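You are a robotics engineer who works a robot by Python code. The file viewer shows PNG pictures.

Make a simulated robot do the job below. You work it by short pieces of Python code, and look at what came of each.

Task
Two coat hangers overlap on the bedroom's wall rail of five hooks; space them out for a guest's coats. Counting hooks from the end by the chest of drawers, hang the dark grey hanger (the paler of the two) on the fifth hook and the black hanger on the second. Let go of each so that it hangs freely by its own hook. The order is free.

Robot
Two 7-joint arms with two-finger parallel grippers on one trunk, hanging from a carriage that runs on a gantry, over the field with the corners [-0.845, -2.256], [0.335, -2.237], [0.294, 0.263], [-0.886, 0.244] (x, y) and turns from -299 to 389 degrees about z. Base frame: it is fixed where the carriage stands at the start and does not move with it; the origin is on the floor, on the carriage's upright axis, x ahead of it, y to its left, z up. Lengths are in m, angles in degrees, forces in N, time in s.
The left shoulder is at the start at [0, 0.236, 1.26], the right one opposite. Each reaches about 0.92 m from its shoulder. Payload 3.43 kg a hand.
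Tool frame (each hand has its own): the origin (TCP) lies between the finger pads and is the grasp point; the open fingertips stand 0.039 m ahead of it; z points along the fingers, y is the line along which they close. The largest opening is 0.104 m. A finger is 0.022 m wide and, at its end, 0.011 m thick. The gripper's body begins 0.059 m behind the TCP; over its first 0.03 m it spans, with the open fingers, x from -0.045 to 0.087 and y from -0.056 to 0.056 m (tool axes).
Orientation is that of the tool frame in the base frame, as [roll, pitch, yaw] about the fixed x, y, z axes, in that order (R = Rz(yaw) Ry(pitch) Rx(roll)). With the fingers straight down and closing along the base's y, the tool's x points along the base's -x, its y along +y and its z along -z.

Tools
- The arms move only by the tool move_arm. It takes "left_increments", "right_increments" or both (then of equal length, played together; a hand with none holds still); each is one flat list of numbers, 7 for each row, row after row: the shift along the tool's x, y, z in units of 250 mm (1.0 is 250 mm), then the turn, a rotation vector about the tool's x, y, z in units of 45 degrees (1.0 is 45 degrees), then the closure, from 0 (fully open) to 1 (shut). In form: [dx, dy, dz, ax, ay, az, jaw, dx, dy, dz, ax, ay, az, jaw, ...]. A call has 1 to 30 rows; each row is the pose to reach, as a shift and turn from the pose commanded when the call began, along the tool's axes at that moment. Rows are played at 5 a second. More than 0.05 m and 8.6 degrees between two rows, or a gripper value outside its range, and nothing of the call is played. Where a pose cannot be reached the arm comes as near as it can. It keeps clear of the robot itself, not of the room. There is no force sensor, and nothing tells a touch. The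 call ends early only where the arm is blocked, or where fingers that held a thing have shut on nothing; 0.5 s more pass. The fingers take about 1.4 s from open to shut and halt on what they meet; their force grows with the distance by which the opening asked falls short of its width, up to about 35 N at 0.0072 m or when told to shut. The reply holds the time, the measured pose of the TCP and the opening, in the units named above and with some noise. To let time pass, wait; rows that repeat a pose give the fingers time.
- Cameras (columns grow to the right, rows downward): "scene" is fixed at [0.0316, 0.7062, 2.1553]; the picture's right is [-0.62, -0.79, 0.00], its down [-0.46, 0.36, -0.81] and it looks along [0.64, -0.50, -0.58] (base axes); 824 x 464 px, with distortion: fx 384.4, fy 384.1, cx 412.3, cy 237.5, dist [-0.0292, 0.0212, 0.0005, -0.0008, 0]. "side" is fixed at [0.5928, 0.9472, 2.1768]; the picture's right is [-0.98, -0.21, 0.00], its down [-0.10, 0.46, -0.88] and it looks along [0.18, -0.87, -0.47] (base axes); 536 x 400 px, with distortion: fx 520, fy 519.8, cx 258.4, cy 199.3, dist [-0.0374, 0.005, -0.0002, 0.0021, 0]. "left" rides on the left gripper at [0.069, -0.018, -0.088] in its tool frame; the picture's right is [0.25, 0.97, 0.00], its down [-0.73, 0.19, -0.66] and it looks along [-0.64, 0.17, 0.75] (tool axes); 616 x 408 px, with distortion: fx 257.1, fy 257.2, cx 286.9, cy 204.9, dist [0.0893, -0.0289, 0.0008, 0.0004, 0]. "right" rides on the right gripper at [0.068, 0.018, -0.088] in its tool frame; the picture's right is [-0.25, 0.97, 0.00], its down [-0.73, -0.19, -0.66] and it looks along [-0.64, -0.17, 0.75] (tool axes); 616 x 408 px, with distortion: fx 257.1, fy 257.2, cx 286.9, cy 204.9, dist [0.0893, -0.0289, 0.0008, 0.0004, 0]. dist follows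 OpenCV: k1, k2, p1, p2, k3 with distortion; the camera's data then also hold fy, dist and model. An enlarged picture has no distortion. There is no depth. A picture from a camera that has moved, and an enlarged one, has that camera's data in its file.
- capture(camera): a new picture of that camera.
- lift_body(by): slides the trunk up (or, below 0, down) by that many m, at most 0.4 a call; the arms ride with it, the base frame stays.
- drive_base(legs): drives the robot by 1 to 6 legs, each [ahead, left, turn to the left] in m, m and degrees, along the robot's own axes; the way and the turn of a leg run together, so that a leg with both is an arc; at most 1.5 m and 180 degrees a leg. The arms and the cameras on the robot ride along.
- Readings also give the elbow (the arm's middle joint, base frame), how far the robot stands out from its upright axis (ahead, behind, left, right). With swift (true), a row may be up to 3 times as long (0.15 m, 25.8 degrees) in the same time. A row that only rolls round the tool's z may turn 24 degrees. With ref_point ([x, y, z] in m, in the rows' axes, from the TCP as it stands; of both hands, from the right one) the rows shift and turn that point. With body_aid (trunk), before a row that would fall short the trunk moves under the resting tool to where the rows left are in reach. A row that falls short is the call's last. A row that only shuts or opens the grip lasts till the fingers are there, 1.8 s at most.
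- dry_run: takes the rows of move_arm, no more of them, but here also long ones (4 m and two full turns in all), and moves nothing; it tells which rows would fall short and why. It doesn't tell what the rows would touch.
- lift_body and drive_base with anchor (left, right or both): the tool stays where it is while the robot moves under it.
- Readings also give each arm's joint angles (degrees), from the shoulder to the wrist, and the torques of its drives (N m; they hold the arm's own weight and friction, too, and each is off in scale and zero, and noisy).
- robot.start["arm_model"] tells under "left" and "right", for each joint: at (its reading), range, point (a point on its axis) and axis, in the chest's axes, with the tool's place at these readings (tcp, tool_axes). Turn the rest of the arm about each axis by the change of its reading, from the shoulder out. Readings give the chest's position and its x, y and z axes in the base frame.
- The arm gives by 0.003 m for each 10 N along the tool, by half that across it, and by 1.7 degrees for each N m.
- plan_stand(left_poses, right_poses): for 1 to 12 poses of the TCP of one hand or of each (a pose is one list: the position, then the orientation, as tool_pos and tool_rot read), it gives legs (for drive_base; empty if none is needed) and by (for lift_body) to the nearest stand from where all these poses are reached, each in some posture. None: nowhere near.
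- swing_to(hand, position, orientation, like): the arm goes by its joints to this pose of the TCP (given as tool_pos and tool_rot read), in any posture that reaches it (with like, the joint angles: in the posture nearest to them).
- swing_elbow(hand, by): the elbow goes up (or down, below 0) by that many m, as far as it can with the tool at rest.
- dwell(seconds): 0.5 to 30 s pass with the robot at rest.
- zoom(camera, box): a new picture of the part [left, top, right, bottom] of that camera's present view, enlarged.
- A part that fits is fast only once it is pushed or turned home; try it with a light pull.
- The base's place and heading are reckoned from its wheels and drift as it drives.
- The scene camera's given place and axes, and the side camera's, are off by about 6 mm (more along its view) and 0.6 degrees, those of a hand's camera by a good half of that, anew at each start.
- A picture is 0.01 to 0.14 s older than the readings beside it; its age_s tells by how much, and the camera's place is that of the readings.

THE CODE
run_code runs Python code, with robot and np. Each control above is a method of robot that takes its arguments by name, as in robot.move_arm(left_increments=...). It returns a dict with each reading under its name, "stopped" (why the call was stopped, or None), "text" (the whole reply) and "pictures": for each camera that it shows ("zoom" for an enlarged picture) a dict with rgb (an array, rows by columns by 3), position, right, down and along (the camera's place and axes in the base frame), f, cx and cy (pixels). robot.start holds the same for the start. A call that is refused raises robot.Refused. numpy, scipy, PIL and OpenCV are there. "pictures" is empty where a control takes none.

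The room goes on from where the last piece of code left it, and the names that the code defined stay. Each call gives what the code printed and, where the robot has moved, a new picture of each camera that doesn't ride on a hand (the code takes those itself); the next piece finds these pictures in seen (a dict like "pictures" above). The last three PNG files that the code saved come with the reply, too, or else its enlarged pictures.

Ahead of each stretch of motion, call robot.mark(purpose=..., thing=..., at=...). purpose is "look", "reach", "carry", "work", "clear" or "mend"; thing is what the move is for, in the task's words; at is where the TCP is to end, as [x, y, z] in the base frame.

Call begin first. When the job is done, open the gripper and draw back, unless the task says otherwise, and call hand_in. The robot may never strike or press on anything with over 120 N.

Request:
begin()

```text
The code runs in /workdir/runs/start0.
time_s: 0.0
left_tool_pos: [0.5318, 0.2795, 1.001]
left_tool_rot: [-180.0, 0.0, 180.0]
left_gripper_width: 0.1037
left_joint angles: [4.7, 7.3, 59.8, 51.0, 105.8, 163.9, 101.1]
left_joint torques: [-0.36, 15.54, 19.21, 10.65, -0.03, -0.43, -0.05]
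left_elbow: [0.1808, 0.2506, 1.0718]
right_tool_pos: [0.3765, -0.1448, 1.0001]
right_tool_rot: [180.0, 0.0, 179.9]
right_gripper_width: 0.1039
right_joint angles: [-13.6, -44.0, 94.9, 67.1, 105.8, 163.9, 119.5]
right_joint torques: [-1.8, 10.23, 17.74, 8.47, 0.27, 0.09, -0.37]
right_elbow: [0.0341, -0.2269, 1.0702]
trunk travel left (down, up): [-0.433, 0.207]
robot x, y, heading: [0.0009, 0.0031, 0.0]
stands out: [0.587, 0.193, 0.346, 0.33]
chest position: [-0.0012, 0.0008, 1.26]
chest axes: [[1.0, 0.0, 0.0], [0.0, 1.0, 0.0], [0.0, 0.0, 1.0]]
at 0 s; pictures: scene, side
```

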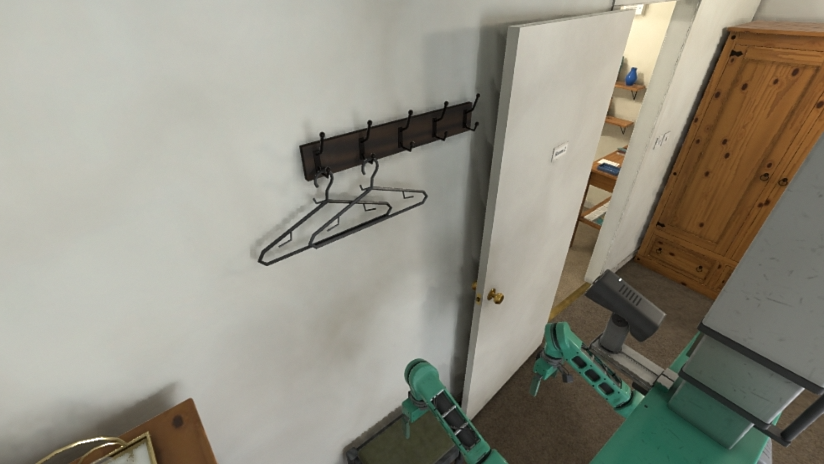

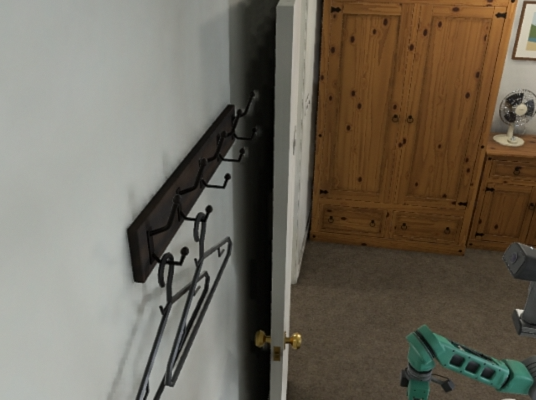

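```python
print(robot.start.keys())
print(robot.start['arm_model'])
from PIL import Image
Z={}
Z['a']=robot.zoom(camera='scene',box=[240,80,500,280])['pictures']['zoom']
Z['b']=robot.zoom(camera='side',box=[100,70,300,400])['pictures']['zoom']
Z['c']=robot.zoom(camera='scene',box=[290,130,410,220])['pictures']['zoom']
for k,p in Z.items():
    print({a:(b.shape if a=='rgb' else b) for a,b in p.items()})
    Image.fromarray(p['rgb']).save(k+'.png')
```

```text
dict_keys(['stopped', 'text', 'time_s', 'left_tool_pos', 'left_tool_rot', 'left_gripper_width', 'left_joint angles', 'left_joint torques', 'left_elbow', 'right_tool_pos', 'right_tool_rot', 'right_gripper_width', 'right_joint angles', 'right_joint torques', 'right_elbow', 'trunk travel left (down, up)', 'robot x, y, heading', 'stands out', 'chest position', 'chest axes', 'pictures', 'arm_model'])
{'left': {'at': [4.73, 7.25, 59.78, 51.01, 105.82, 163.86, 101.09], 'range': [[-107.0, 107.0], [-66.0, 124.0], [-26.0, 95.0], [2.0, 147.0], [-164.0, 164.0], [-164.0, 164.0], [-172.0, 172.0]], 'point': [[0.0, 0.2359, 0.1028], [0.0, 0.2359, 0.0], [0.0203, 0.2376, -0.1604], [0.1833, 0.2511, -0.1889], [0.3069, 0.2613, -0.1654], [0.5321, 0.2799, -0.045], [0.5321, 0.2799, -0.115]], 'axis': [[0.0, 0.0, 1.0], [0.0825, -0.9966, 0.0], [0.0825, -0.9966, 0.0], [0.0825, -0.9966, 0.0], [-0.8796, -0.0728, -0.4701], [-0.8498, 0.1666, 0.5002], [0.0, 0.0, 1.0]], 'slides': [False, False, False, False, False, False, False], 'tcp': [0.5322, 0.2799, -0.2595], 'tool_axes': [[-1.0, 0.0, 0.0], [0.0, 1.0, 0.0], [0.0, 0.0, -1.0]]}, 'right': {'at': [-13.62, -43.96, 94.93, 67.1, 105.84, 163.87, 119.45], 'range': [[-107.0, 107.0], [-66.0, 124.0], [-26.0, 95.0], [2.0, 147.0], [-164.0, 164.0], [-164.0, 164.0], [-172.0, 172.0]], 'point': [[0.0, -0.2359, 0.1028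], [0.0, -0.2359, 0.0], [-0.1091, -0.2623, -0.1164], [0.0359, -0.2272, -0.1891], [0.1565, -0.198, -0.1655], [0.3761, -0.1448, -0.045], [0.3761, -0.1448, -0.115]], 'axis': [[0.0, 0.0, -1.0], [0.2354, -0.9719, 0.0], [0.2354, -0.9719, 0.0], [0.2354, -0.9719, 0.0], [0.8577, 0.2077, 0.4704], [0.7542, 0.4258, -0.4999], [0.0002, 0.0003, -1.0]], 'slides': [False, False, False, False, False, False, False], 'tcp': [0.3761, -0.1448, -0.2595], 'tool_axes': [[-1.0, 0.0001, -0.0002], [0.0001, 1.0, 0.0003], [0.0002, 0.0003, -1.0]]}}
{'position': array([0.0316, 0.7062, 2.1553]), 'right': array([-0.6188, -0.7855,  0.    ]), 'down': array([-0.4557,  0.359 , -0.8145]), 'along': array([ 0.6398, -0.504 , -0.5802]), 'f': 876.8, 'cx': 509.1, 'cy': 362.4, 'age_s': 0.073, 'rgb': (460, 824, 3)}
{'position': array([0.5928, 0.9472, 2.1768]), 'right': array([-0.9786, -0.2059,  0.    ]), 'down': array([-0.0961,  0.4568, -0.8843]), 'along': array([ 0.1821, -0.8654, -0.4668]), 'f': 617.6, 'cx': 334.9, 'cy': 154.6, 'age_s': 0.098, 'rgb': (396, 536, 3)}
{'position': array([0.0316, 0.7062, 2.1553]), 'right': array([-0.6188, -0.7855,  0.    ]), 'down': array([-0.4557,  0.359 , -0.8145]), 'along': array([ 0.6398, -0.504 , -0.5802]), 'f': 1951.3, 'cx': 729.3, 'cy': 548.5, 'age_s': 0.073, 'rgb': (460, 824, 3)}
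at 0 s; pictures: a.png, b.png, c.png
```

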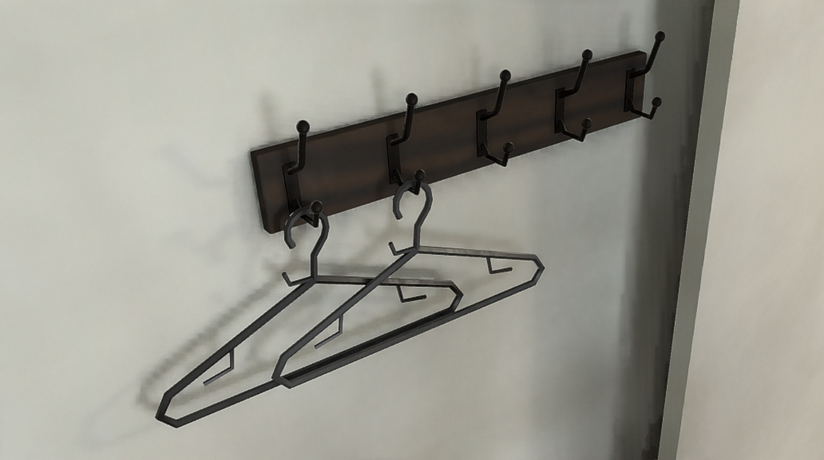

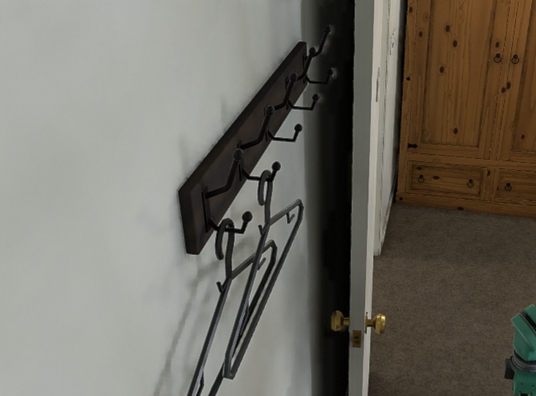

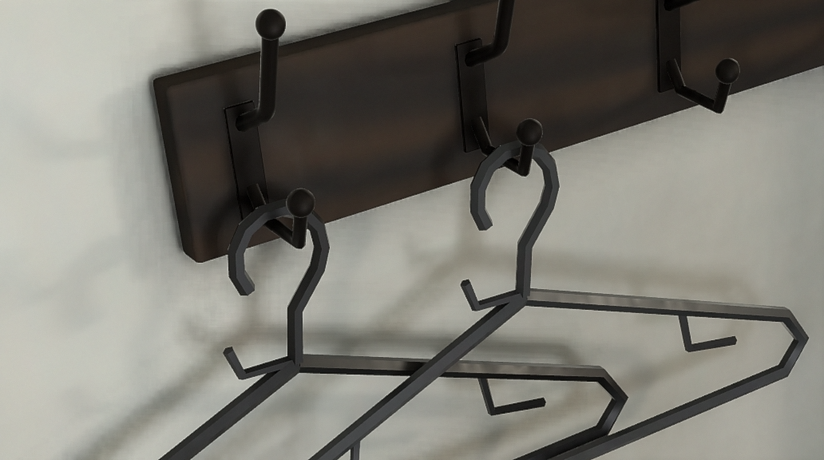

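```python
def zm(name,cam,box):
    p=robot.zoom(camera=cam,box=box)['pictures']['zoom']
    Z[name]=p
    Image.fromarray(p['rgb']).save(name+'.png')
    return p
zm('d','side',[130,180,260,290])
zm('e','side',[160,80,290,200])
zm('f','scene',[390,85,500,160])
```

```text
at 0 s; pictures: d.png, e.png, f.png
```

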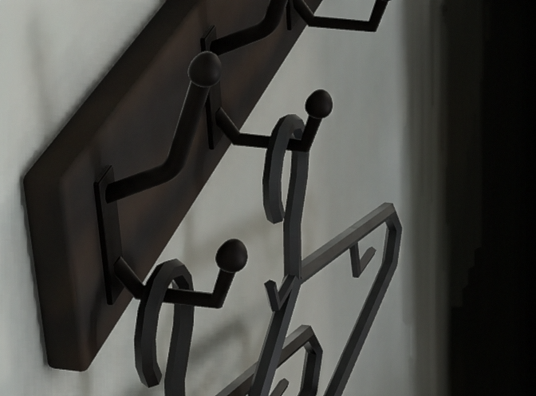

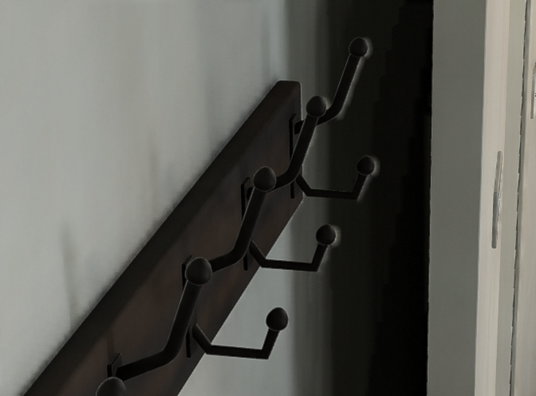

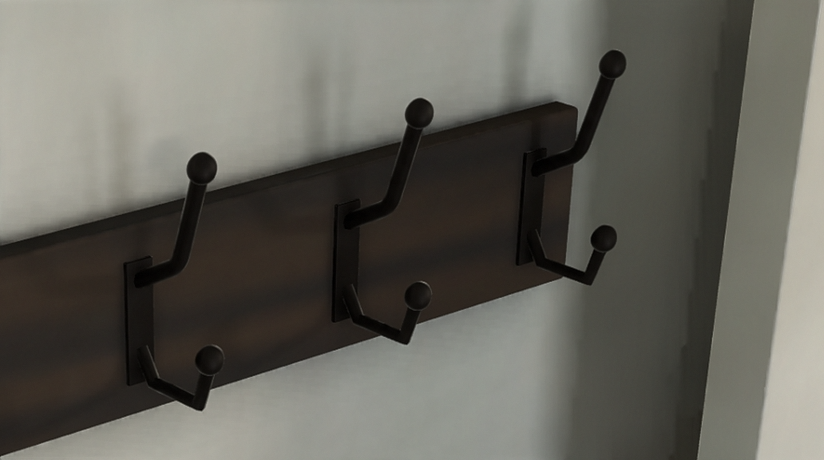

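```python
zm('g','side',[120,225,260,400])
zm('h','scene',[250,180,400,275])
zm('i','scene',[0,300,300,464])
```

```text
at 0 s; pictures: g.png, h.png, i.png
```

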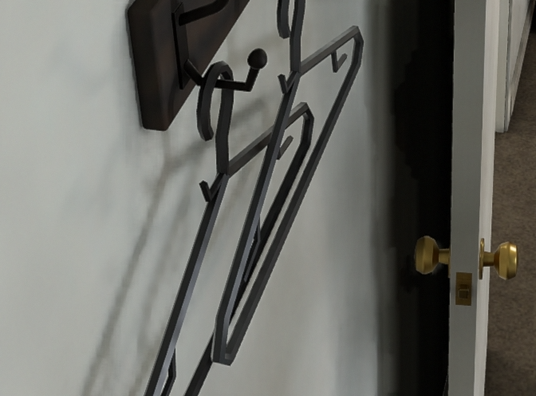

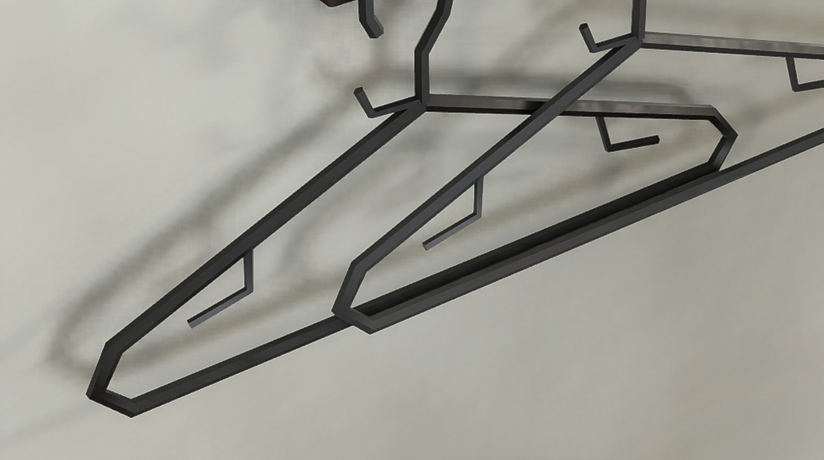

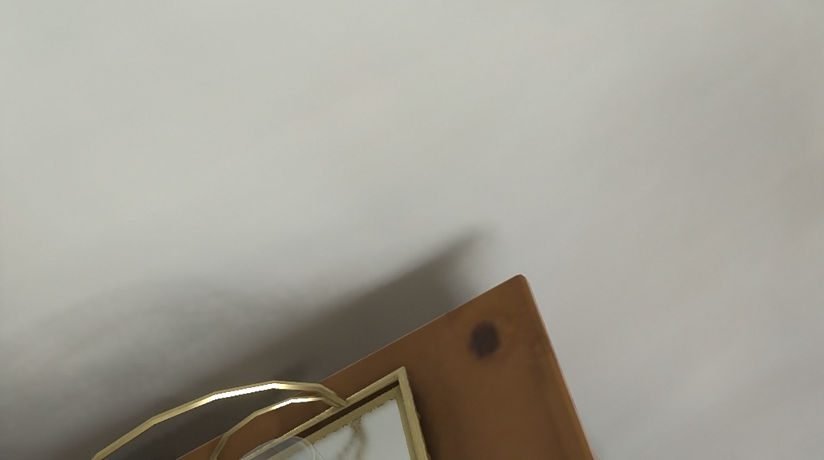

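```python
def ray(p,uv):
    d=np.array(p['along'])+np.array(p['right'])*(uv[0]-p['cx'])/p['f']+np.array(p['down'])*(uv[1]-p['cy'])/p['f']
    return np.array(p['position']),d/np.linalg.norm(d)
def tri(*obs):
    A=np.zeros((3,3));b=np.zeros(3);rs=[]
    for k,uv in obs:
        o,d=ray(Z[k] if isinstance(k,str) else k,uv);M=np.eye(3)-np.outer(d,d);A+=M;b+=M@o;rs.append((o,M))
    x=np.linalg.solve(A,b)
    return x,[float(np.linalg.norm(M@(x-o))) for o,M in rs]
def proj(p,X):
    v=np.array(X)-p['position'];z=v@p['along']
    return np.array([p['cx']+p['f']*(v@p['right'])/z,p['cy']+p['f']*(v@p['down'])/z])
np.set_printoptions(precision=4,suppress=True)
OBS={
'up1':[('c',(270,24)),('d',(204,69))],
'lo1':[('c',(300,202)),('d',(231,255))],
'lo2':[('c',(530,132)),('d',(319,103))],
'lo3':[('f',(209,359)),('e',(277,319))],
'lo4':[('f',(418,295)),('e',(326,235))],
'lo5':[('f',(604,238)),('e',(366,166))],
'up3':[('f',(202,167)),('e',(264,179))],
'up4':[('f',(419,112)),('e',(316,106))],
'up5':[('f',(613,64)),('e',(358,47))],
'bend1':[('c',(299,243)),('d',(218,302))],
'bend2':[('c',(525,171)),('d',(306,146))],
'bend3':[('f',(199,404)),('e',(266,354))],
'bend4':[('f',(405,339)),('e',(315,267))],
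'bend5':[('f',(588,280)),('e',(355,195))],
'in3':[('f',(154,381)),('e',(207,349))],
'in4':[('f',(358,319)),('e',(262,263))],
'in5':[('f',(540,261)),('e',(308,192))],
'gneck':[('c',(523,295)),('d',(291,277))],
'bneck':[('c',(295,362)),('g',(222,172))],
'gtip':[('c',(485,227)),('d',(276,219))],
'btip':[('c',(247,292)),('d',(151,382))],
'gR':[('c',(803,338)),('d',(397,228))],
'gRu':[('c',(787,313)),('d',(387,208))],
'bR':[('c',(622,398)),('g',(309,117))],
'gLlow':[('h',(372,326)),('g',(226,360))],
'gpeg':[('c',(466,283)),('d',(269,284))],
'bpeg':[('c',(228,350)),('g',(203,183))],
}
P={}
for k,o in OBS.items():
    P[k],e=tri(*o);print(k,P[k],np.round(e,4))
for k in 'ch':
    im=Z[k]['rgb']
im=Z['h']['rgb']
print(im[197:202,448:453].mean((0,1)),im[197:202,300:305].mean((0,1)))
```

```text
up1 [0.8388 0.3366 1.8344] [0.0003 0.0003]
lo1 [0.8338 0.3364 1.7477] [0.0002 0.0002]
lo2 [0.8357 0.2033 1.7474] [0.0004 0.0004]
lo3 [0.8375 0.0731 1.7479] [0.0001 0.0001]
lo4 [ 0.8394 -0.0583  1.7476] [0. 0.]
lo5 [ 0.8412 -0.19    1.7475] [0. 0.]
up3 [0.8426 0.0729 1.8345] [0. 0.]
up4 [ 0.8443 -0.0575  1.8347] [0.0002 0.0002]
up5 [ 0.8466 -0.1901  1.8342] [0.0004 0.0004]
bend1 [0.8412 0.3365 1.7231] [0.0002 0.0002]
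bend2 [0.8434 0.203  1.7228] [0.0003 0.0003]
bend3 [0.8449 0.0732 1.7239] [0.0003 0.0003]
bend4 [ 0.8472 -0.0586  1.7234] [0.0005 0.0005]
bend5 [ 0.8495 -0.1902  1.7236] [0.0008 0.0008]
in3 [0.8819 0.0717 1.7229] [0.0002 0.0002]
in4 [ 0.8838 -0.0596  1.7225] [0.0005 0.0005]
in5 [ 0.8845 -0.1895  1.7239] [0.0004 0.0004]
gneck [0.8555 0.2021 1.6442] [0.0003 0.0003]
bneck [0.8673 0.3357 1.645 ] [0.0011 0.0011]
gtip [0.8537 0.2239 1.6928] [0.0002 0.0002]
btip [0.8662 0.3567 1.6923] [0.0002 0.0002]
gR [ 0.856  -0.0028  1.5453] [0.0001 0.0001]
gRu [0.8589 0.0084 1.5661] [0.0002 0.0002]
bR [0.8705 0.128  1.5437] [0.0006 0.0006]
gLlow [0.8534 0.3925 1.5239] [0.0001 0.0001]
gpeg [0.8543 0.2379 1.664 ] [0.0004 0.0004]
bpeg [0.8658 0.3716 1.665 ] [0.0006 0.0006]
[65.24 67.12 66.32] [52.88 53.64 52.92]
at 0 s; pictures: none, as the robot has not moved
```

```python
zm('j','scene',[440,0,660,200])
zm('k','scene',[430,240,570,440])
zm('l','side',[220,0,360,140])
```

```text
at 0 s; pictures: j.png, k.png, l.png
```

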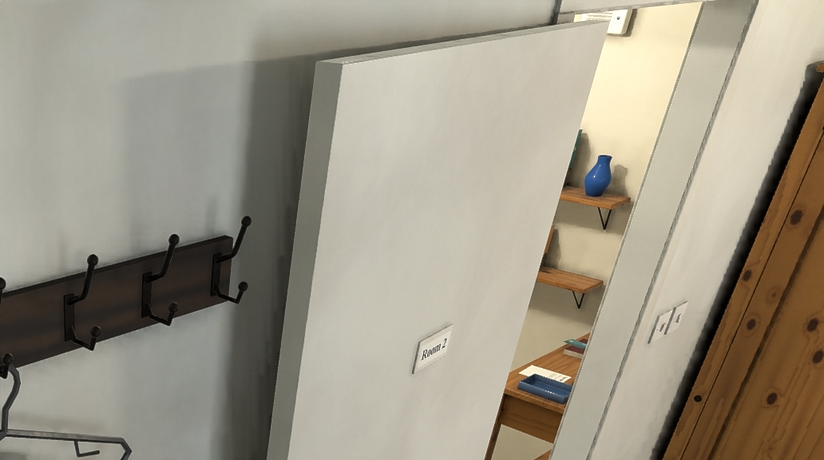

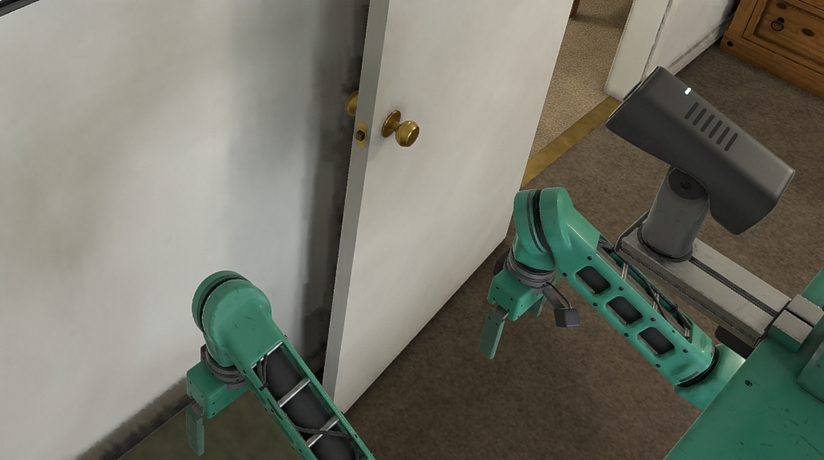

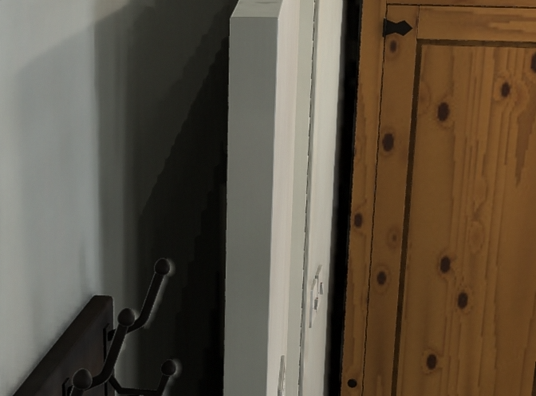

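```python
for k,o in {'d1':[('j',(317,62)),('l',(231,16))],'d2':[('j',(342,64)),('l',(277,16))],'knob':[('k',(407,133)),('g',(506,260))],'latch':[('k',(361,135)),('g',(464,289))],'sign':[('j',(434,350)),('l',(282,390))]}.items():
    P[k],e=tri(*o);print(k,P[k],np.round(e,4))
def onplane(k,uv,p0,n):
    o,d=ray(Z[k] if isinstance(k,str) else k,uv);n=np.array(n,float);return o+d*((np.array(p0)-o)@n)/(d@n)
print('door far top',onplane('j',(609,21),P['d2'],[0,0,1]))
a=np.radians(0.85);N=np.array([np.cos(a),np.sin(a),0]);T=np.array([-np.sin(a),np.cos(a),0]);UP=np.array([0,0,1.])
for k in P: print(k, round(P[k]@N,4), round(P[k]@T,4), round(P[k][2],4))
g0=P['gneck']
print('hook outline')
for uv in [(523,295),(524,245),(548,206),(551,180),(542,158),(520,149),(497,156),(483,171),(477,192),(479,213),(485,227),(787,313),(803,338),(783,371),(684,316),(689,348),(735,340)]:
    X=onplane('c',uv,g0,N)-g0;print(uv,round(X@T,4),round(X[2],4))
for uv in [(638,40),(357,267),(340,309),(372,326),(480,178),(478,215),(425,246),(700,182)]:
    X=onplane('h',uv,g0,N)-g0;print(uv,round(X@T,4),round(X[2],4))
print('wall',tri(('c',(152,76)),('d',(24,178))),tri(('c',(198,262)),('d',(82,370))))
print('chest',onplane('i',(521,275),[0.90,0.6,0],N))
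for c in ['left','right']:
    p=robot.capture(camera=c)['pictures'][c];Image.fromarray(p['rgb']).save(c+'.png');print({a:b for a,b in p.items() if a!='rgb'})
zm('m','scene',[380,250,700,464]);
```

```text
d1 [ 0.8009 -0.237   2.022 ] [0.001 0.001]
d2 [ 0.7651 -0.2389  2.0229] [0.0009 0.0009]
knob [ 0.7361 -0.3188  0.9894] [0.0001 0.0001]
latch [ 0.7846 -0.2458  0.9923] [0.0009 0.0009]
sign [ 0.808  -0.6692  1.5445] [0.0045 0.0045]
door far top [ 0.8399 -1.0322  2.0229]
up1 0.8437 0.3241 1.8344
lo1 0.8387 0.324 1.7477
lo2 0.8386 0.1908 1.7474
lo3 0.8385 0.0607 1.7479
lo4 0.8384 -0.0707 1.7476
lo5 0.8383 -0.2025 1.7475
up3 0.8436 0.0604 1.8345
up4 0.8434 -0.07 1.8347
up5 0.8437 -0.2026 1.8342
bend1 0.8461 0.324 1.7231
bend2 0.8464 0.1905 1.7228
bend3 0.8459 0.0606 1.7239
bend4 0.8463 -0.0712 1.7234
bend5 0.8466 -0.2028 1.7236
in3 0.8828 0.0586 1.7229
in4 0.8828 -0.0727 1.7225
in5 0.8816 -0.2026 1.7239
gneck 0.8584 0.1894 1.6442
bneck 0.8722 0.3228 1.645
gtip 0.8569 0.2112 1.6928
btip 0.8714 0.3438 1.6923
gR 0.8559 -0.0155 1.5453
gRu 0.859 -0.0044 1.5661
bR 0.8723 0.1151 1.5437
gLlow 0.8591 0.3798 1.5239
gpeg 0.8578 0.2252 1.664
bpeg 0.8712 0.3587 1.665
d1 0.7973 -0.2489 2.022
d2 0.7614 -0.2502 2.0229
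knob 0.7313 -0.3297 0.9894
latch 0.7809 -0.2574 0.9923
sign 0.798 -0.6811 1.5445
hook outline
(523, 295) 0.0001 -0.0003
(524, 245) -0.0027 0.0294
(548, 206) -0.0198 0.0474
(551, 180) -0.0227 0.0618
(542, 158) -0.0177 0.076
(520, 149) -0.0043 0.0849
(497, 156) 0.0102 0.085
(483, 171) 0.0195 0.0792
(477, 192) 0.0241 0.0686
(479, 213) 0.024 0.0565
(485, 227) 0.021 0.0474
(787, 313) -0.1932 -0.0779
(803, 338) -0.2071 -0.1007
(783, 371) -0.1908 -0.1189
(684, 316) -0.1118 -0.052
(689, 348) -0.1153 -0.0751
(735, 340) -0.1512 -0.0823
(638, 40) 0.0004 -0.0016
(357, 267) 0.1931 -0.0778
(340, 309) 0.2071 -0.1001
(372, 326) 0.1906 -0.1198
(480, 178) 0.112 -0.052
(478, 215) 0.1163 -0.0754
(425, 246) 0.1514 -0.0818
(700, 182) -0.0382 -0.115
wall (array([0.9039, 0.3711, 1.7972]), [0.00013543861185851604, 0.00013543861185832864]) (array([0.8905, 0.3695, 1.7038]), [0.0005681707656040253, 0.0005681707656039525])
chest [0.8968 0.8166 1.1653]
{'position': array([0.4633, 0.2608, 1.0881]), 'right': array([-0.2529,  0.9675, -0.0009]), 'down': array([0.7292, 0.1912, 0.6571]), 'along': array([ 0.6359,  0.1655, -0.7538]), 'f': 257.1, 'cx': 286.9, 'cy': 204.9, 'fy': 257.2, 'dist': array([ 0.0893, -0.0289,  0.0008,  0.0004,  0.    ]), 'model': 'radial', 'age_s': 0.022}
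{'position': array([ 0.3077, -0.1262,  1.0876]), 'right': array([0.2522, 0.9677, 0.0011]), 'down': array([ 0.7294, -0.1908,  0.6569]), 'along': array([ 0.6359, -0.1649, -0.7539]), 'f': 257.1, 'cx': 286.9, 'cy': 204.9, 'fy': 257.2, 'dist': array([ 0.0893, -0.0289,  0.0008,  0.0004,  0.    ]), 'model': 'radial', 'age_s': 0.048}
at 0 s; pictures: left.png, right.png, m.png
```

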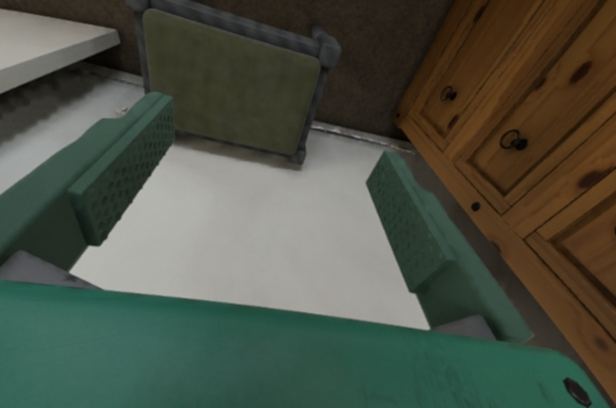

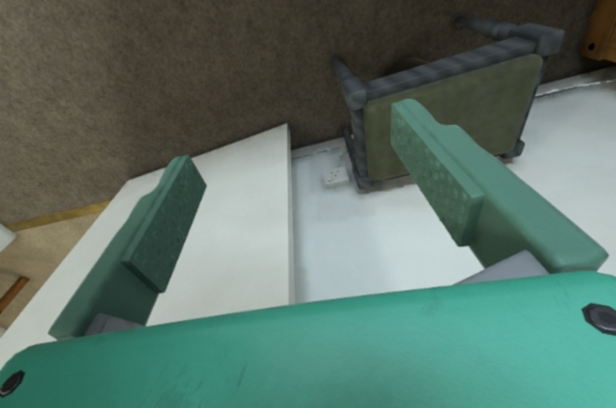

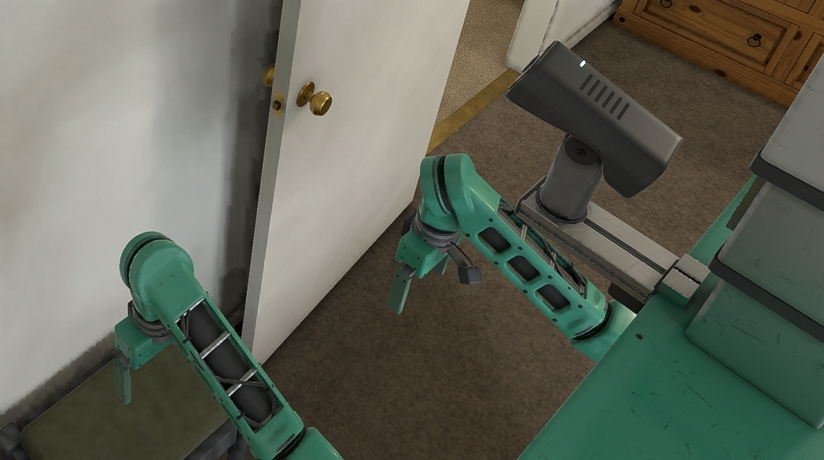

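```python
zm('n','scene',[298,215,358,255])
zm('o','side',[150,350,210,395])
zm('p','side',[150,240,220,300]);
```

```text
at 0 s; pictures: n.png, o.png, p.png
```

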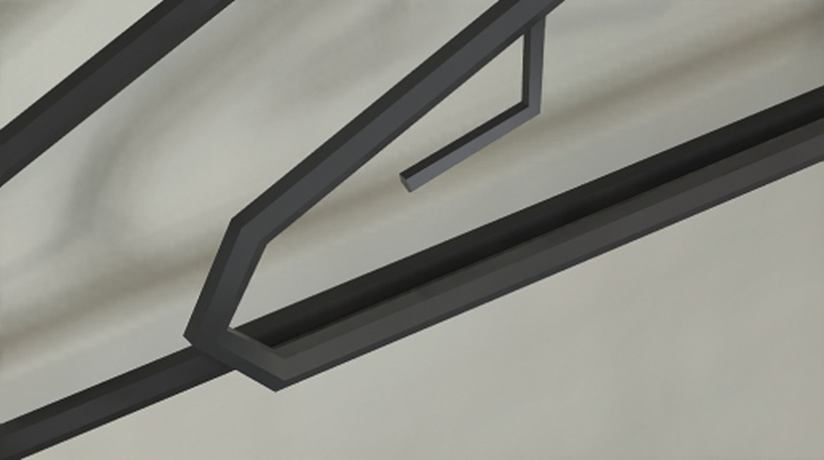

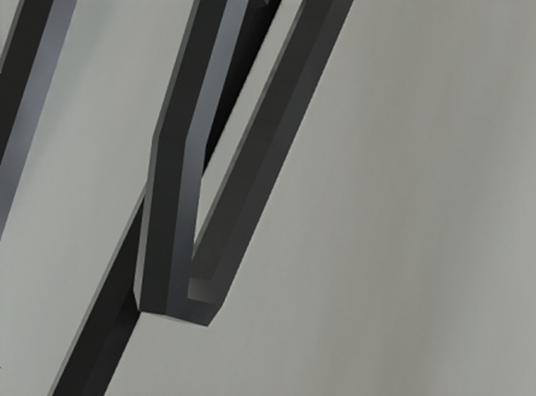

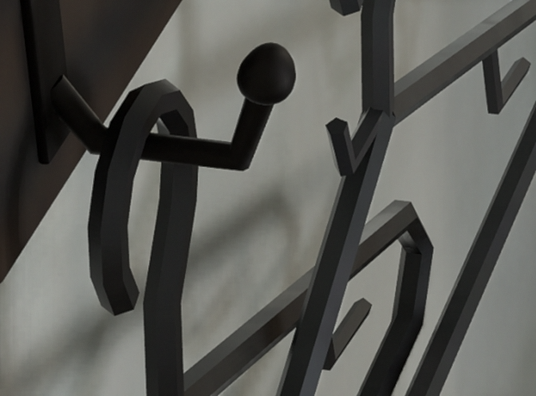

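```python
from scipy.spatial.transform import Rotation as Rot, Slerp
from scipy.optimize import least_squares
def W(n,t,z): return N*n+T*t+UP*z
def toW(X): return np.array([X@N,X@T,X[2]])
sl=np.radians(22.0)
S=T*np.cos(sl)-UP*np.sin(sl); Wv=np.cross(N,S)
RG=np.column_stack([S,Wv,N])
def eul(R): return Rot.from_matrix(R).as_euler('xyz',degrees=True)
def Rz(d): return Rot.from_euler('z',d,degrees=True).as_matrix()
def tcp_for(neck,yaw=0,off=None):
    off=S*0.193-N*0.027 if off is None else off
    return neck+Rz(yaw)@off, Rz(yaw)@RG
keys=[(W(.78,.1894,1.644),0),(W(.8584,.1894,1.644),0),(W(.81,.1894,1.682),0),(W(.80,0,1.682),10),(W(.807,-.205,1.682),10),(W(.872,-.2026,1.644),0),(W(.872,.323,1.644),0),(W(.81,.323,1.682),0)]
poses=[tcp_for(*k) for k in keys]
pl=[list(map(float,np.r_[p,eul(R)])) for p,R in poses]
for x in pl: print(np.round(x,3))
r=robot.plan_stand(left_poses=pl);print(r['text'])
AM=robot.start['arm_model']['left']
def fk(q,pts=False):
    R=np.eye(3);t=np.zeros(3);out=[]
    for i in range(7):
        ax=np.array(AM['axis'][i]);ax/=np.linalg.norm(ax);p=np.array(AM['point'][i])
        out.append(R@p+t)
        Ri=Rot.from_rotvec(ax*np.radians(q[i]-AM['at'][i])).as_matrix()
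        t=t+R@(p-Ri@p);R=R@Ri
    X=R@np.array(AM['tcp'])+t;RR=R@np.array(AM['tool_axes']).T
    return (X,RR,out) if pts else (X,RR)
lo,hi=np.array(AM['range']).T
def ik(p,R,chest,q0):
    def f(q):
        X,RR=fk(q);return np.r_[(X+chest-p)*1000,Rot.from_matrix(RR@R.T).as_rotvec()*300,(q-q0)*0.01]
    s=least_squares(f,np.clip(q0,lo+.1,hi-.1),bounds=(lo,hi));return s.x,np.linalg.norm(s.fun[:6])
for ch in [(0,0,1.46),(0.1,0,1.46),(0.18,0,1.46),(0.18,0,1.36)]:
    q=np.array([10,30,40,60,60,60,60.]);print(ch)
    for p,R in poses:
        q,e=ik(p,R,np.array(ch),q);print(np.round(q),round(e,1))
```

```text
[ 0.747  0.379  1.572 90.    22.    90.85 ]
[ 0.826  0.381  1.572 90.    22.    90.85 ]
[ 0.777  0.38   1.61  90.    22.    90.85 ]
[  0.74    0.183   1.61   90.     22.    100.85 ]
[  0.75   -0.022   1.61   90.     22.    100.85 ]
[ 0.845 -0.011  1.572 90.    22.    90.85 ]
[ 0.837  0.514  1.572 90.    22.    90.85 ]
[ 0.775  0.514  1.61  90.    22.    90.85 ]
legs: [[0.15, 0.0, 0.0]]
by: 0.2
(0, 0, 1.46)
[ 10.  61. -13.  96. 164.  66.  93.] 45.5
[  8.  72. -13.  73. 164.  51. 101.] 52.8
[ 10.  70. -13.  85. 164.  64.  94.] 45.9
[-10.  64. -12.  94. 136.  69. 107.] 0.0
[-29.  77. -15.  72. 112.  66. 128.] 0.0
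[-22.  88. -18.  47. 127.  40. 138.] 0.0
[ 16.  80. -13.  56. 164.  41. 106.] 99.6
[ 18.  74. -13.  77. 164.  62.  94.] 94.9
(0.1, 0, 1.46)
[ 14.  52. -13. 117. 164.  82.  86.] 37.0
[ 11.  59. -13. 101. 164.  70.  91.] 44.0
[ 13.  60. -13. 109. 164.  81.  86.] 35.2
[-12.  54. -12. 116. 131.  84.  96.] 0.0
[-34.  65. -16.  97. 107.  80. 114.] 0.0
[-25.  69. -18.  86. 130.  60. 119.] 0.0
[ 19.  65. -13.  90. 164.  67.  91.] 95.3
[ 22.  65. -13. 101. 164.  82.  84.] 87.9
(0.18, 0, 1.46)
[ 17.  46. -13. 132. 164.  93.  81.] 31.8
[ 14.  52. -13. 118. 164.  82.  85.] 37.3
[ 17.  54. -13. 124. 164.  93.  81.] 28.1
[-15.  49. -12. 131. 125.  95.  88.] 0.0
[-40.  59. -16. 113. 101.  89. 105.] 0.0
[-29.  60. -19. 105. 125.  72. 111.] 0.0
[ 23.  59. -13. 107. 164.  82.  84.] 91.3
[ 27.  60. -13. 116. 164.  96.  78.] 84.0
(0.18, 0, 1.36)
[ 19.  63. -13. 124. 164. 102.  78.] 17.5
[ 15.  67. -13. 110. 164.  90.  82.] 25.8
[ 18.  70. -13. 114. 164. 100.  79.] 16.7
[-15.  67. -11. 121. 121. 106.  80.] 0.0
[-40.  74. -16. 103. 100.  94.  98.] 0.0
[-29.  74. -18.  97. 125.  79. 104.] 0.0
[ 24.  73. -13.  99. 164.  89.  81.] 81.6
[ 28.  75. -13. 106. 164. 101.  77.] 74.2
at 0 s; pictures: scene, side
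```

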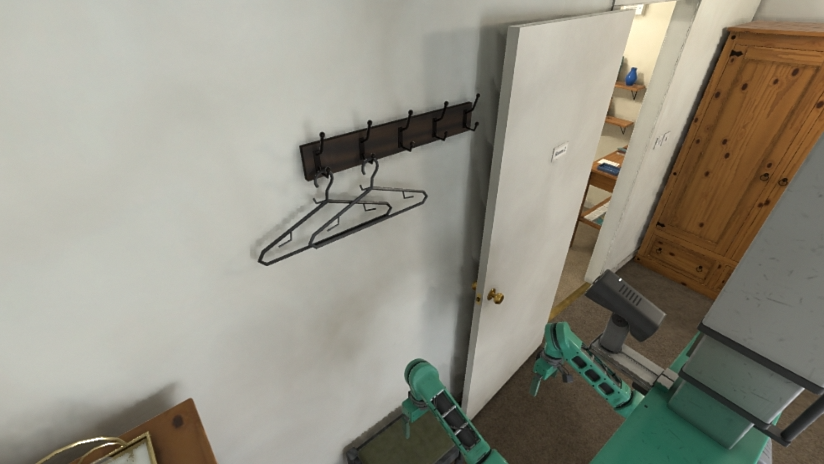

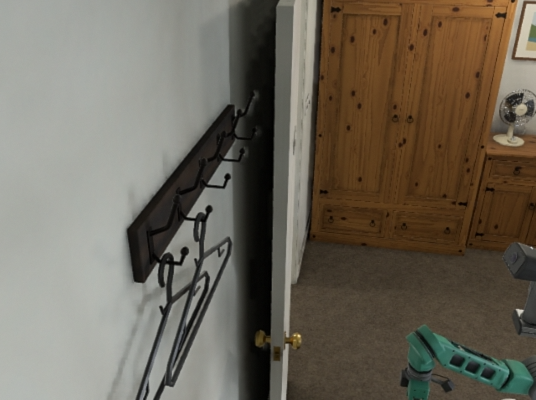

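```python
for ch in [(0.2,0.2,1.40),(0.2,0.22,1.30),(0.25,0.2,1.30),(0.25,0.22,1.40),(0.28,0.15,1.26),(0.25,0.22,1.26)]:
    q=np.array([0,50,20,80,130,100,90.]);print(ch)
    for p,R in poses:
        q,e=ik(p,R,np.array(ch),q);print(np.round(q),round(e,1),np.round(fk(q,True)[2][3]+ch,2))
```

```text
(0.2, 0.2, 1.4)
[-10.  31.  27. 113. 139.  97.  84.] 0.0 [0.44 0.39 1.21]
[ -8.  39.  21. 101. 146.  85.  90.] 0.0 [0.46 0.4  1.23]
[ -9.  40.  27. 104. 141.  96.  85.] 0.0 [0.46 0.39 1.25]
[-42.  47.  22.  92.  98.  94.  99.] 0.0 [0.41 0.25 1.27]
[-56.  73.   7.  58.  82.  89. 126.] 0.0 [0.38 0.17 1.36]
[-46.  72.   4.  57. 103.  70. 131.] 0.0 [0.42 0.21 1.35]
[ 10.  58. -13. 117. 164.  86.  84.] 2.3 [0.47 0.48 1.23]
[ 12.  59.  -9. 123. 160. 100.  80.] 0.0 [0.48 0.49 1.24]
(0.2, 0.22, 1.3)
[-13.  47.  32.  98. 132. 105.  79.] 0.0 [0.48 0.39 1.2 ]
[-11.  54.  25.  87. 141.  92.  87.] 0.0 [0.49 0.4  1.21]
[-12.  56.  30.  88. 135. 102.  81.] 0.0 [0.49 0.39 1.24]
[-44.  64.  23.  76.  95.  96.  97.] 0.0 [0.42 0.24 1.26]
[-57.  99.  -1.  34.  80.  88. 132.] 0.0 [0.37 0.19 1.39]
[-47.  97.  -3.  35. 100.  69. 136.] 0.0 [0.42 0.22 1.37]
[  7.  60.  16.  92. 159.  92.  83.] 0.0 [0.5  0.5  1.21]
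[  9.  61.  21.  95. 155. 105.  78.] 0.0 [0.5  0.5  1.24]
(0.25, 0.2, 1.3)
[-12.  43.  37. 103. 129. 115.  73.] 0.0 [0.52 0.38 1.19]
[ -9.  49.  30.  94. 139. 101.  82.] 0.0 [0.53 0.39 1.2 ]
[-11.  52.  36.  94. 132. 111.  75.] 0.0 [0.54 0.38 1.23]
[-46.  58.  29.  82.  91. 102.  89.] 0.0 [0.46 0.22 1.25]
[-60.  84.  10.  49.  77.  94. 119.] 0.0 [0.41 0.16 1.33]
[-50.  80.   9.  52. 100.  78. 122.] 0.0 [0.46 0.19 1.3 ]
[ 11.  53.  23.  96. 160. 100.  80.] 0.0 [0.54 0.49 1.2 ]
[ 13.  56.  29.  97. 156. 113.  76.] 0.0 [0.54 0.51 1.23]
(0.25, 0.22, 1.4)
[-16.  27.  30. 119. 131. 104.  81.] 0.0 [0.47 0.39 1.2 ]
[-12.  34.  24. 109. 139.  92.  88.] 0.0 [0.49 0.4  1.21]
[-14.  36.  30. 110. 132. 104.  81.] 0.0 [0.5  0.39 1.24]
[-48.  44.  24.  95.  90.  98.  96.] 0.0 [0.43 0.25 1.26]
[-61.  70.   8.  60.  76.  93. 124.] 0.0 [0.4  0.18 1.35]
[-51.  67.   7.  62.  98.  76. 128.] 0.0 [0.45 0.21 1.33]
[  8.  38.  19. 110. 161.  92.  83.] 0.0 [0.5  0.49 1.21]
[ 10.  38.  25. 114. 155. 106.  78.] 0.0 [0.51 0.5  1.24]
(0.28, 0.15, 1.26)
[ -2.  48.  43.  99. 133. 124.  68.] 0.0 [0.56 0.38 1.19]
[ -1.  53.  35.  92. 143. 109.  77.] 0.0 [0.57 0.38 1.2 ]
[ -2.  57.  41.  89. 137. 120.  71.] 0.0 [0.57 0.38 1.23]
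[-44.  60.  36.  81.  90. 108.  79.] 0.0 [0.49 0.18 1.23]
[-60.  80.  19.  55.  77.  98. 108.] 0.0 [0.44 0.11 1.29]
[-49.  75.  18.  59. 102.  85. 110.] 0.0 [0.49 0.15 1.26]
[ 20.  78. -12. 113. 164. 108.  77.] 1.5 [0.58 0.5  1.2 ]
[ 24.  83.  -9. 115. 162. 121.  74.] 0.0 [0.58 0.52 1.23]
(0.25, 0.22, 1.26)
[-16.  51.  39.  95. 125. 116.  72.] 0.0 [0.53 0.38 1.19]
[-12.  56.  31.  87. 135. 102.  81.] 0.0 [0.54 0.39 1.2 ]
[-14.  60.  36.  86. 129. 112.  75.] 0.0 [0.54 0.38 1.23]
[-48.  67.  28.  73.  89. 101.  91.] 0.0 [0.45 0.23 1.25]
[-61. 100.   2.  34.  76.  93. 126.] 0.0 [0.4  0.19 1.36]
[-51.  93.   3.  40.  98.  76. 127.] 0.0 [0.45 0.21 1.33]
[  8.  61.  22.  92. 156. 103.  79.] 0.0 [0.55 0.5  1.2 ]
[ 10.  64.  28.  93. 151. 115.  74.] 0.0 [0.55 0.51 1.23]
at 0 s; pictures: none, as the robot has not moved
```

```python
def chk(base,hd,z,plist,q):
    Rb=Rz(hd);c=np.array([base[0],base[1],z])
    rw=c+Rb@np.array([0.376,-0.145,-0.045]);re=c+Rb@np.array([0.036,-0.227,-0.189])
    for p,R in plist:
        q,e=ik(Rb.T@(p-c),Rb.T@R,np.zeros(3),q)
        pts=[c+Rb@x for x in fk(q,True)[2]]
        seg=np.linspace(pts[3],pts[5],20);s2=np.linspace(re,rw,20)
        print(np.round(q),round(e,1),np.round(pts[3],2),np.round(pts[5],2),round(np.linalg.norm(seg[:,None]-s2[None],axis=2).min(),2))
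offB=S*0.08-N*0.025
poses2=poses[:6]+[tcp_for(W(.872,.323,1.644),0,offB),tcp_for(W(.81,.323,1.682),0,offB),tcp_for(W(.857,.19,1.644),0,offB)]
base=(0.12,0.20);hd=-25;zz=1.40
p0=np.array([base[0],base[1],zz-1.26])+Rz(hd)@np.array([0.532,0.28,1.0]);R0=Rz(hd)@np.diag([-1.,1,-1])
p1,R1=poses[0]
sp=Slerp([0,1],Rot.from_matrix([R0,R1]))
path=[(p0+(p1-p0)*u,sp(u).as_matrix()) for u in np.linspace(0,1,11)]
print(p0,np.degrees(Rot.from_matrix(R1@R0.T).magnitude()))
chk(base,hd,zz,path+poses2,np.array(AM['at']))
```

```text
[0.7205 0.2289 1.14  ] 97.42941830985639
[  5.   7.  60.  51. 106. 164. 101.] 0.0 [0.39 0.35 1.21] [0.72 0.23 1.35] 0.42
[  4.   3.  65.  56. 102. 161.  98.] 0.0 [0.38 0.35 1.21] [0.69 0.23 1.39] 0.41
[  3.   0.  68.  62. 100. 156.  96.] 0.0 [0.37 0.35 1.21] [0.66 0.24 1.43] 0.4
[  3.  -1.  69.  68. 100. 150.  95.] 0.0 [0.37 0.35 1.21] [0.63 0.25 1.46] 0.4
[  3.  -2.  69.  75. 102. 142.  94.] 0.0 [0.37 0.35 1.21] [0.61 0.26 1.48] 0.4
[  3.  -2.  69.  81. 105. 134.  93.] 0.0 [0.37 0.36 1.21] [0.58 0.27 1.51] 0.41
[  5.  -1.  68.  86. 110. 126.  93.] 0.0 [0.37 0.36 1.21] [0.56 0.29 1.52] 0.42
[  7.  -0.  66.  90. 116. 117.  92.] 0.0 [0.37 0.36 1.21] [0.55 0.3  1.54] 0.43
[ 10.   1.  65.  94. 125. 108.  91.] 0.0 [0.38 0.37 1.21] [0.54 0.33 1.55] 0.44
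[ 14.   4.  63.  96. 134.  99.  89.] 0.0 [0.39 0.38 1.21] [0.53 0.35 1.56] 0.46
[ 18.   7.  62.  97. 145.  90.  87.] 0.0 [0.4  0.39 1.22] [0.53 0.38 1.57] 0.48
[ 18.   7.  62.  97. 145.  90.  87.] 0.0 [0.4  0.39 1.22] [0.53 0.38 1.57] 0.48
[ 20.  18.  55.  84. 150.  80.  92.] 0.0 [0.44 0.39 1.24] [0.61 0.38 1.57] 0.49
[ 19.  18.  61.  86. 146.  90.  87.] 0.0 [0.43 0.39 1.25] [0.56 0.38 1.61] 0.48
[-16.  27.  56.  76.  99.  92. 102.] 0.0 [0.4  0.26 1.27] [0.53 0.14 1.61] 0.31
[-31.  57.  34.  47.  81.  89. 125.] 0.0 [0.38 0.17 1.35] [ 0.54 -0.06  1.61] 0.2
[-21.  55.  31.  47. 103.  71. 129.] 0.0 [0.43 0.2  1.34] [ 0.63 -0.01  1.57] 0.24
[ 24.  32.  47.  83. 153.  85.  88.] 0.0 [0.47 0.41 1.27] [0.63 0.41 1.61] 0.51
[ 24.  31.  54.  86. 148.  97.  83.] 0.0 [0.47 0.41 1.29] [0.56 0.41 1.65] 0.5
[  5.  33.  47.  80. 134.  85.  95.] 0.0 [0.46 0.33 1.27] [0.61 0.27 1.61] 0.42
at 0 s; pictures: none, as the robot has not moved
```

```python
th=np.radians(-25);M=np.array([[np.sin(th)/th,-(1-np.cos(th))/th],[(1-np.cos(th))/th,np.sin(th)/th]])
v=np.linalg.solve(M,np.array([0.125,0.215]));print(v)
robot.mark(purpose='reach',thing='dark grey hanger',at=[float(x) for x in poses[1][0]])
r=robot.drive_base(legs=[[float(v[0]),float(v[1]),-25.0]]);print(r['text'])
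if not r['stopped']:
    r=robot.lift_body(by=0.14);print(r['text'])
```

```text
[0.0761 0.2388]
time_s: 2.0
left_tool_pos: [0.7251, 0.2357, 1.0005]
left_tool_rot: [-180.0, 0.0, 154.8]
left_gripper_width: 0.1037
left_joint angles: [4.7, 7.3, 59.8, 51.0, 105.8, 163.9, 101.1]
left_joint torques: [-0.15, 16.15, 18.93, 11.69, -0.01, -0.44, 0.0]
left_elbow: [0.3959, 0.3567, 1.0741]
right_tool_pos: [0.4023, -0.0829, 1.0002]
right_tool_rot: [-180.0, 0.0, 154.7]
right_gripper_width: 0.1039
right_joint angles: [-13.6, -44.0, 94.9, 67.1, 105.8, 163.9, 119.5]
right_joint torques: [-1.93, 9.79, 17.8, 8.92, 0.21, 0.07, -0.43]
right_elbow: [0.0585, -0.0106, 1.069]
trunk travel left (down, up): [-0.433, 0.207]
robot x, y, heading: [0.1228, 0.2094, -25.2]
stands out: [0.587, 0.193, 0.346, 0.33]
chest position: [0.1229, 0.2101, 1.2588]
chest axes: [[0.9046, -0.4263, 0.0001], [0.4263, 0.9046, 0.0001], [-0.0001, 0.0, 1.0]]
time_s: 4.2
left_tool_pos: [0.7239, 0.2355, 1.1388]
left_tool_rot: [-180.0, 0.0, 154.7]
left_gripper_width: 0.1037
left_joint angles: [4.7, 6.8, 61.4, 49.6, 107.0, 162.6, 102.3]
left_joint torques: [-0.89, 15.49, 18.85, 10.62, -0.15, -0.36, -0.1]
left_elbow: [0.3955, 0.3578, 1.2103]
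right_tool_pos: [0.402, -0.0815, 1.1387]
right_tool_rot: [-180.0, 0.0, 154.7]
right_gripper_width: 0.1039
right_joint angles: [-13.6, -44.4, 95.7, 66.6, 106.1, 163.5, 119.8]
right_joint torques: [-1.63, 9.78, 17.66, 8.21, 0.16, 0.12, -0.4]
right_elbow: [0.0589, -0.0101, 1.208]
trunk travel left (down, up): [-0.573, 0.067]
robot x, y, heading: [0.1271, 0.2088, -25.3]
stands out: [0.588, 0.194, 0.346, 0.331]
chest position: [0.1237, 0.2106, 1.3976]
chest axes: [[0.9044, -0.4267, 0.0], [0.4267, 0.9044, 0.0], [0.0, 0.0, 1.0]]
at 4 s; pictures: scene, side
```

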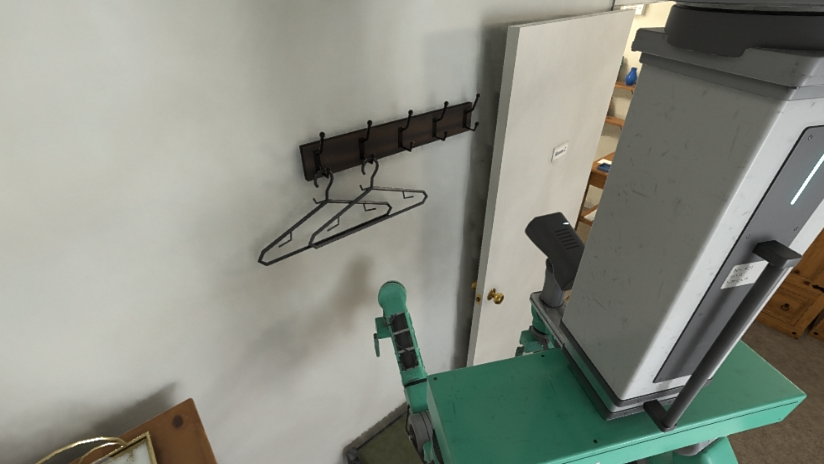

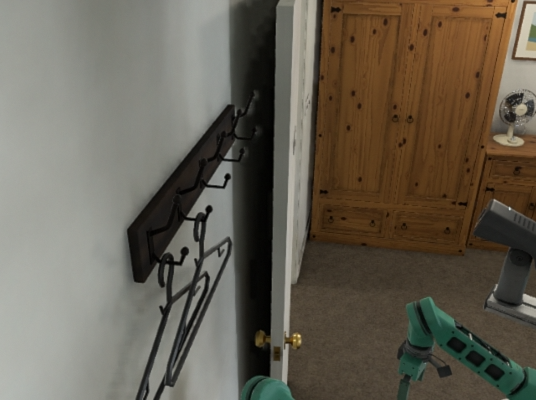

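```python
from scipy.interpolate import PchipInterpolator
def meas(r): return np.array(r['left_tool_pos']),Rot.from_euler('xyz',r['left_tool_rot'],degrees=True).as_matrix()
CP,CR=meas(r);CJ=0.0
def rows_of(path):
    out=[];pp,pR=CP,CR;mx=[0,0]
    for p,R,j in path:
        out+=list(CR.T@(p-CP)/0.25)+list(np.degrees(Rot.from_matrix(CR.T@R).as_rotvec())/45)+[j]
        mx=[max(mx[0],np.linalg.norm(p-pp)),max(mx[1],np.degrees(Rot.from_matrix(pR.T@R).magnitude()))];pp,pR=p,R
    print('rows',len(path),'max step',np.round(mx,4))
    return [float(x) for x in out]
def play(path):
    global CP,CR,CJ,r
    r=robot.move_arm(left_increments=rows_of(path))
    mp,mR=meas(r)
    CP,CR,CJ=path[-1]
    print('stopped',r['stopped'],'t',r['time_s'],'err',toW(mp-CP),np.degrees(Rot.from_matrix(mR@CR.T).as_rotvec()),'w',r['left_gripper_width'],'q',r['left_joint angles'],'tau',r['left_joint torques'],'chest',r['chest position'])
    return r
def dry(path): print(robot.dry_run(left_increments=rows_of(path))['text'])
def bez(pts,u):
    pts=[np.array(p) for p in pts]
    while len(pts)>1: pts=[a*(1-u)+b*u for a,b in zip(pts[:-1],pts[1:])]
    return pts[0]
def ease(n):
    w=np.minimum(1,np.minimum(np.arange(1,n+1),np.arange(n,0,-1))/2.5);return np.cumsum(w)/w.sum()
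JO=0.70
pg,Rg=tcp_for(W(.8584-0.055,.1894,1.644))
sp=Slerp([0,1],Rot.from_matrix([CR,Rg]))
ctrl=[CP,CP+(pg-CP)*np.array([-0.3,.35,.38]),pg+np.array([-0.07,-0.03,-0.10]),pg]
path=[(bez(ctrl,u),sp(min(u,1)).as_matrix(),JO*min(1,u*1.3)) for u in ease(16)]
dry(path)
```

```text
rows 16 max step [0.0361 6.7589]
every row is in reach
at 4 s; pictures: scene, side
```

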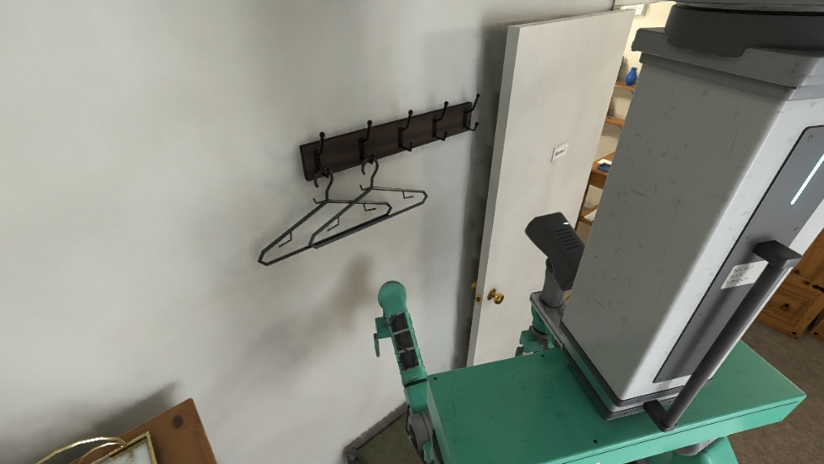

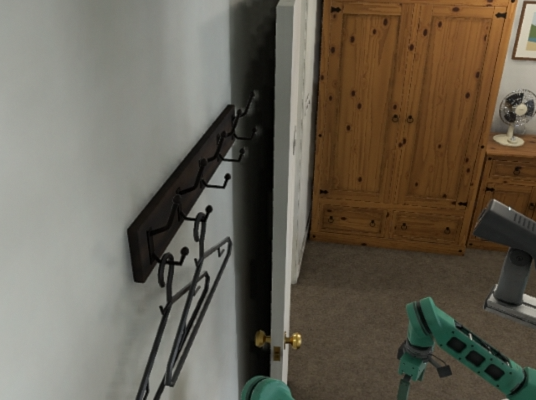

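```python
robot.mark(purpose='reach',thing='dark grey hanger',at=[float(x) for x in poses[1][0]])
play(path)
def hand(name):
    p=robot.capture(camera='left')['pictures']['left'];Z[name]=p
    Image.fromarray(p['rgb']).resize((1232,816),Image.LANCZOS).save(name+'.png');return p
hand('h1')
zm('q','scene',[290,205,380,275])
zm('r','side',[160,300,270,385]);
```

```text
rows 16 max step [0.0361 6.7589]
stopped None t 7.9 err [-0.0011  0.0001  0.0028] [-0.2    -0.0027 -0.15  ] w 0.0312 q [17.2, 9.4, 60.9, 93.0, 145.1, 87.6, 89.1] tau [-1.01, 11.66, 15.1, 6.9, -0.15, -1.5, -0.17] chest [0.1235, 0.21, 1.4019]
at 8 s; pictures: scene, side, h1.png, q.png, r.png
```

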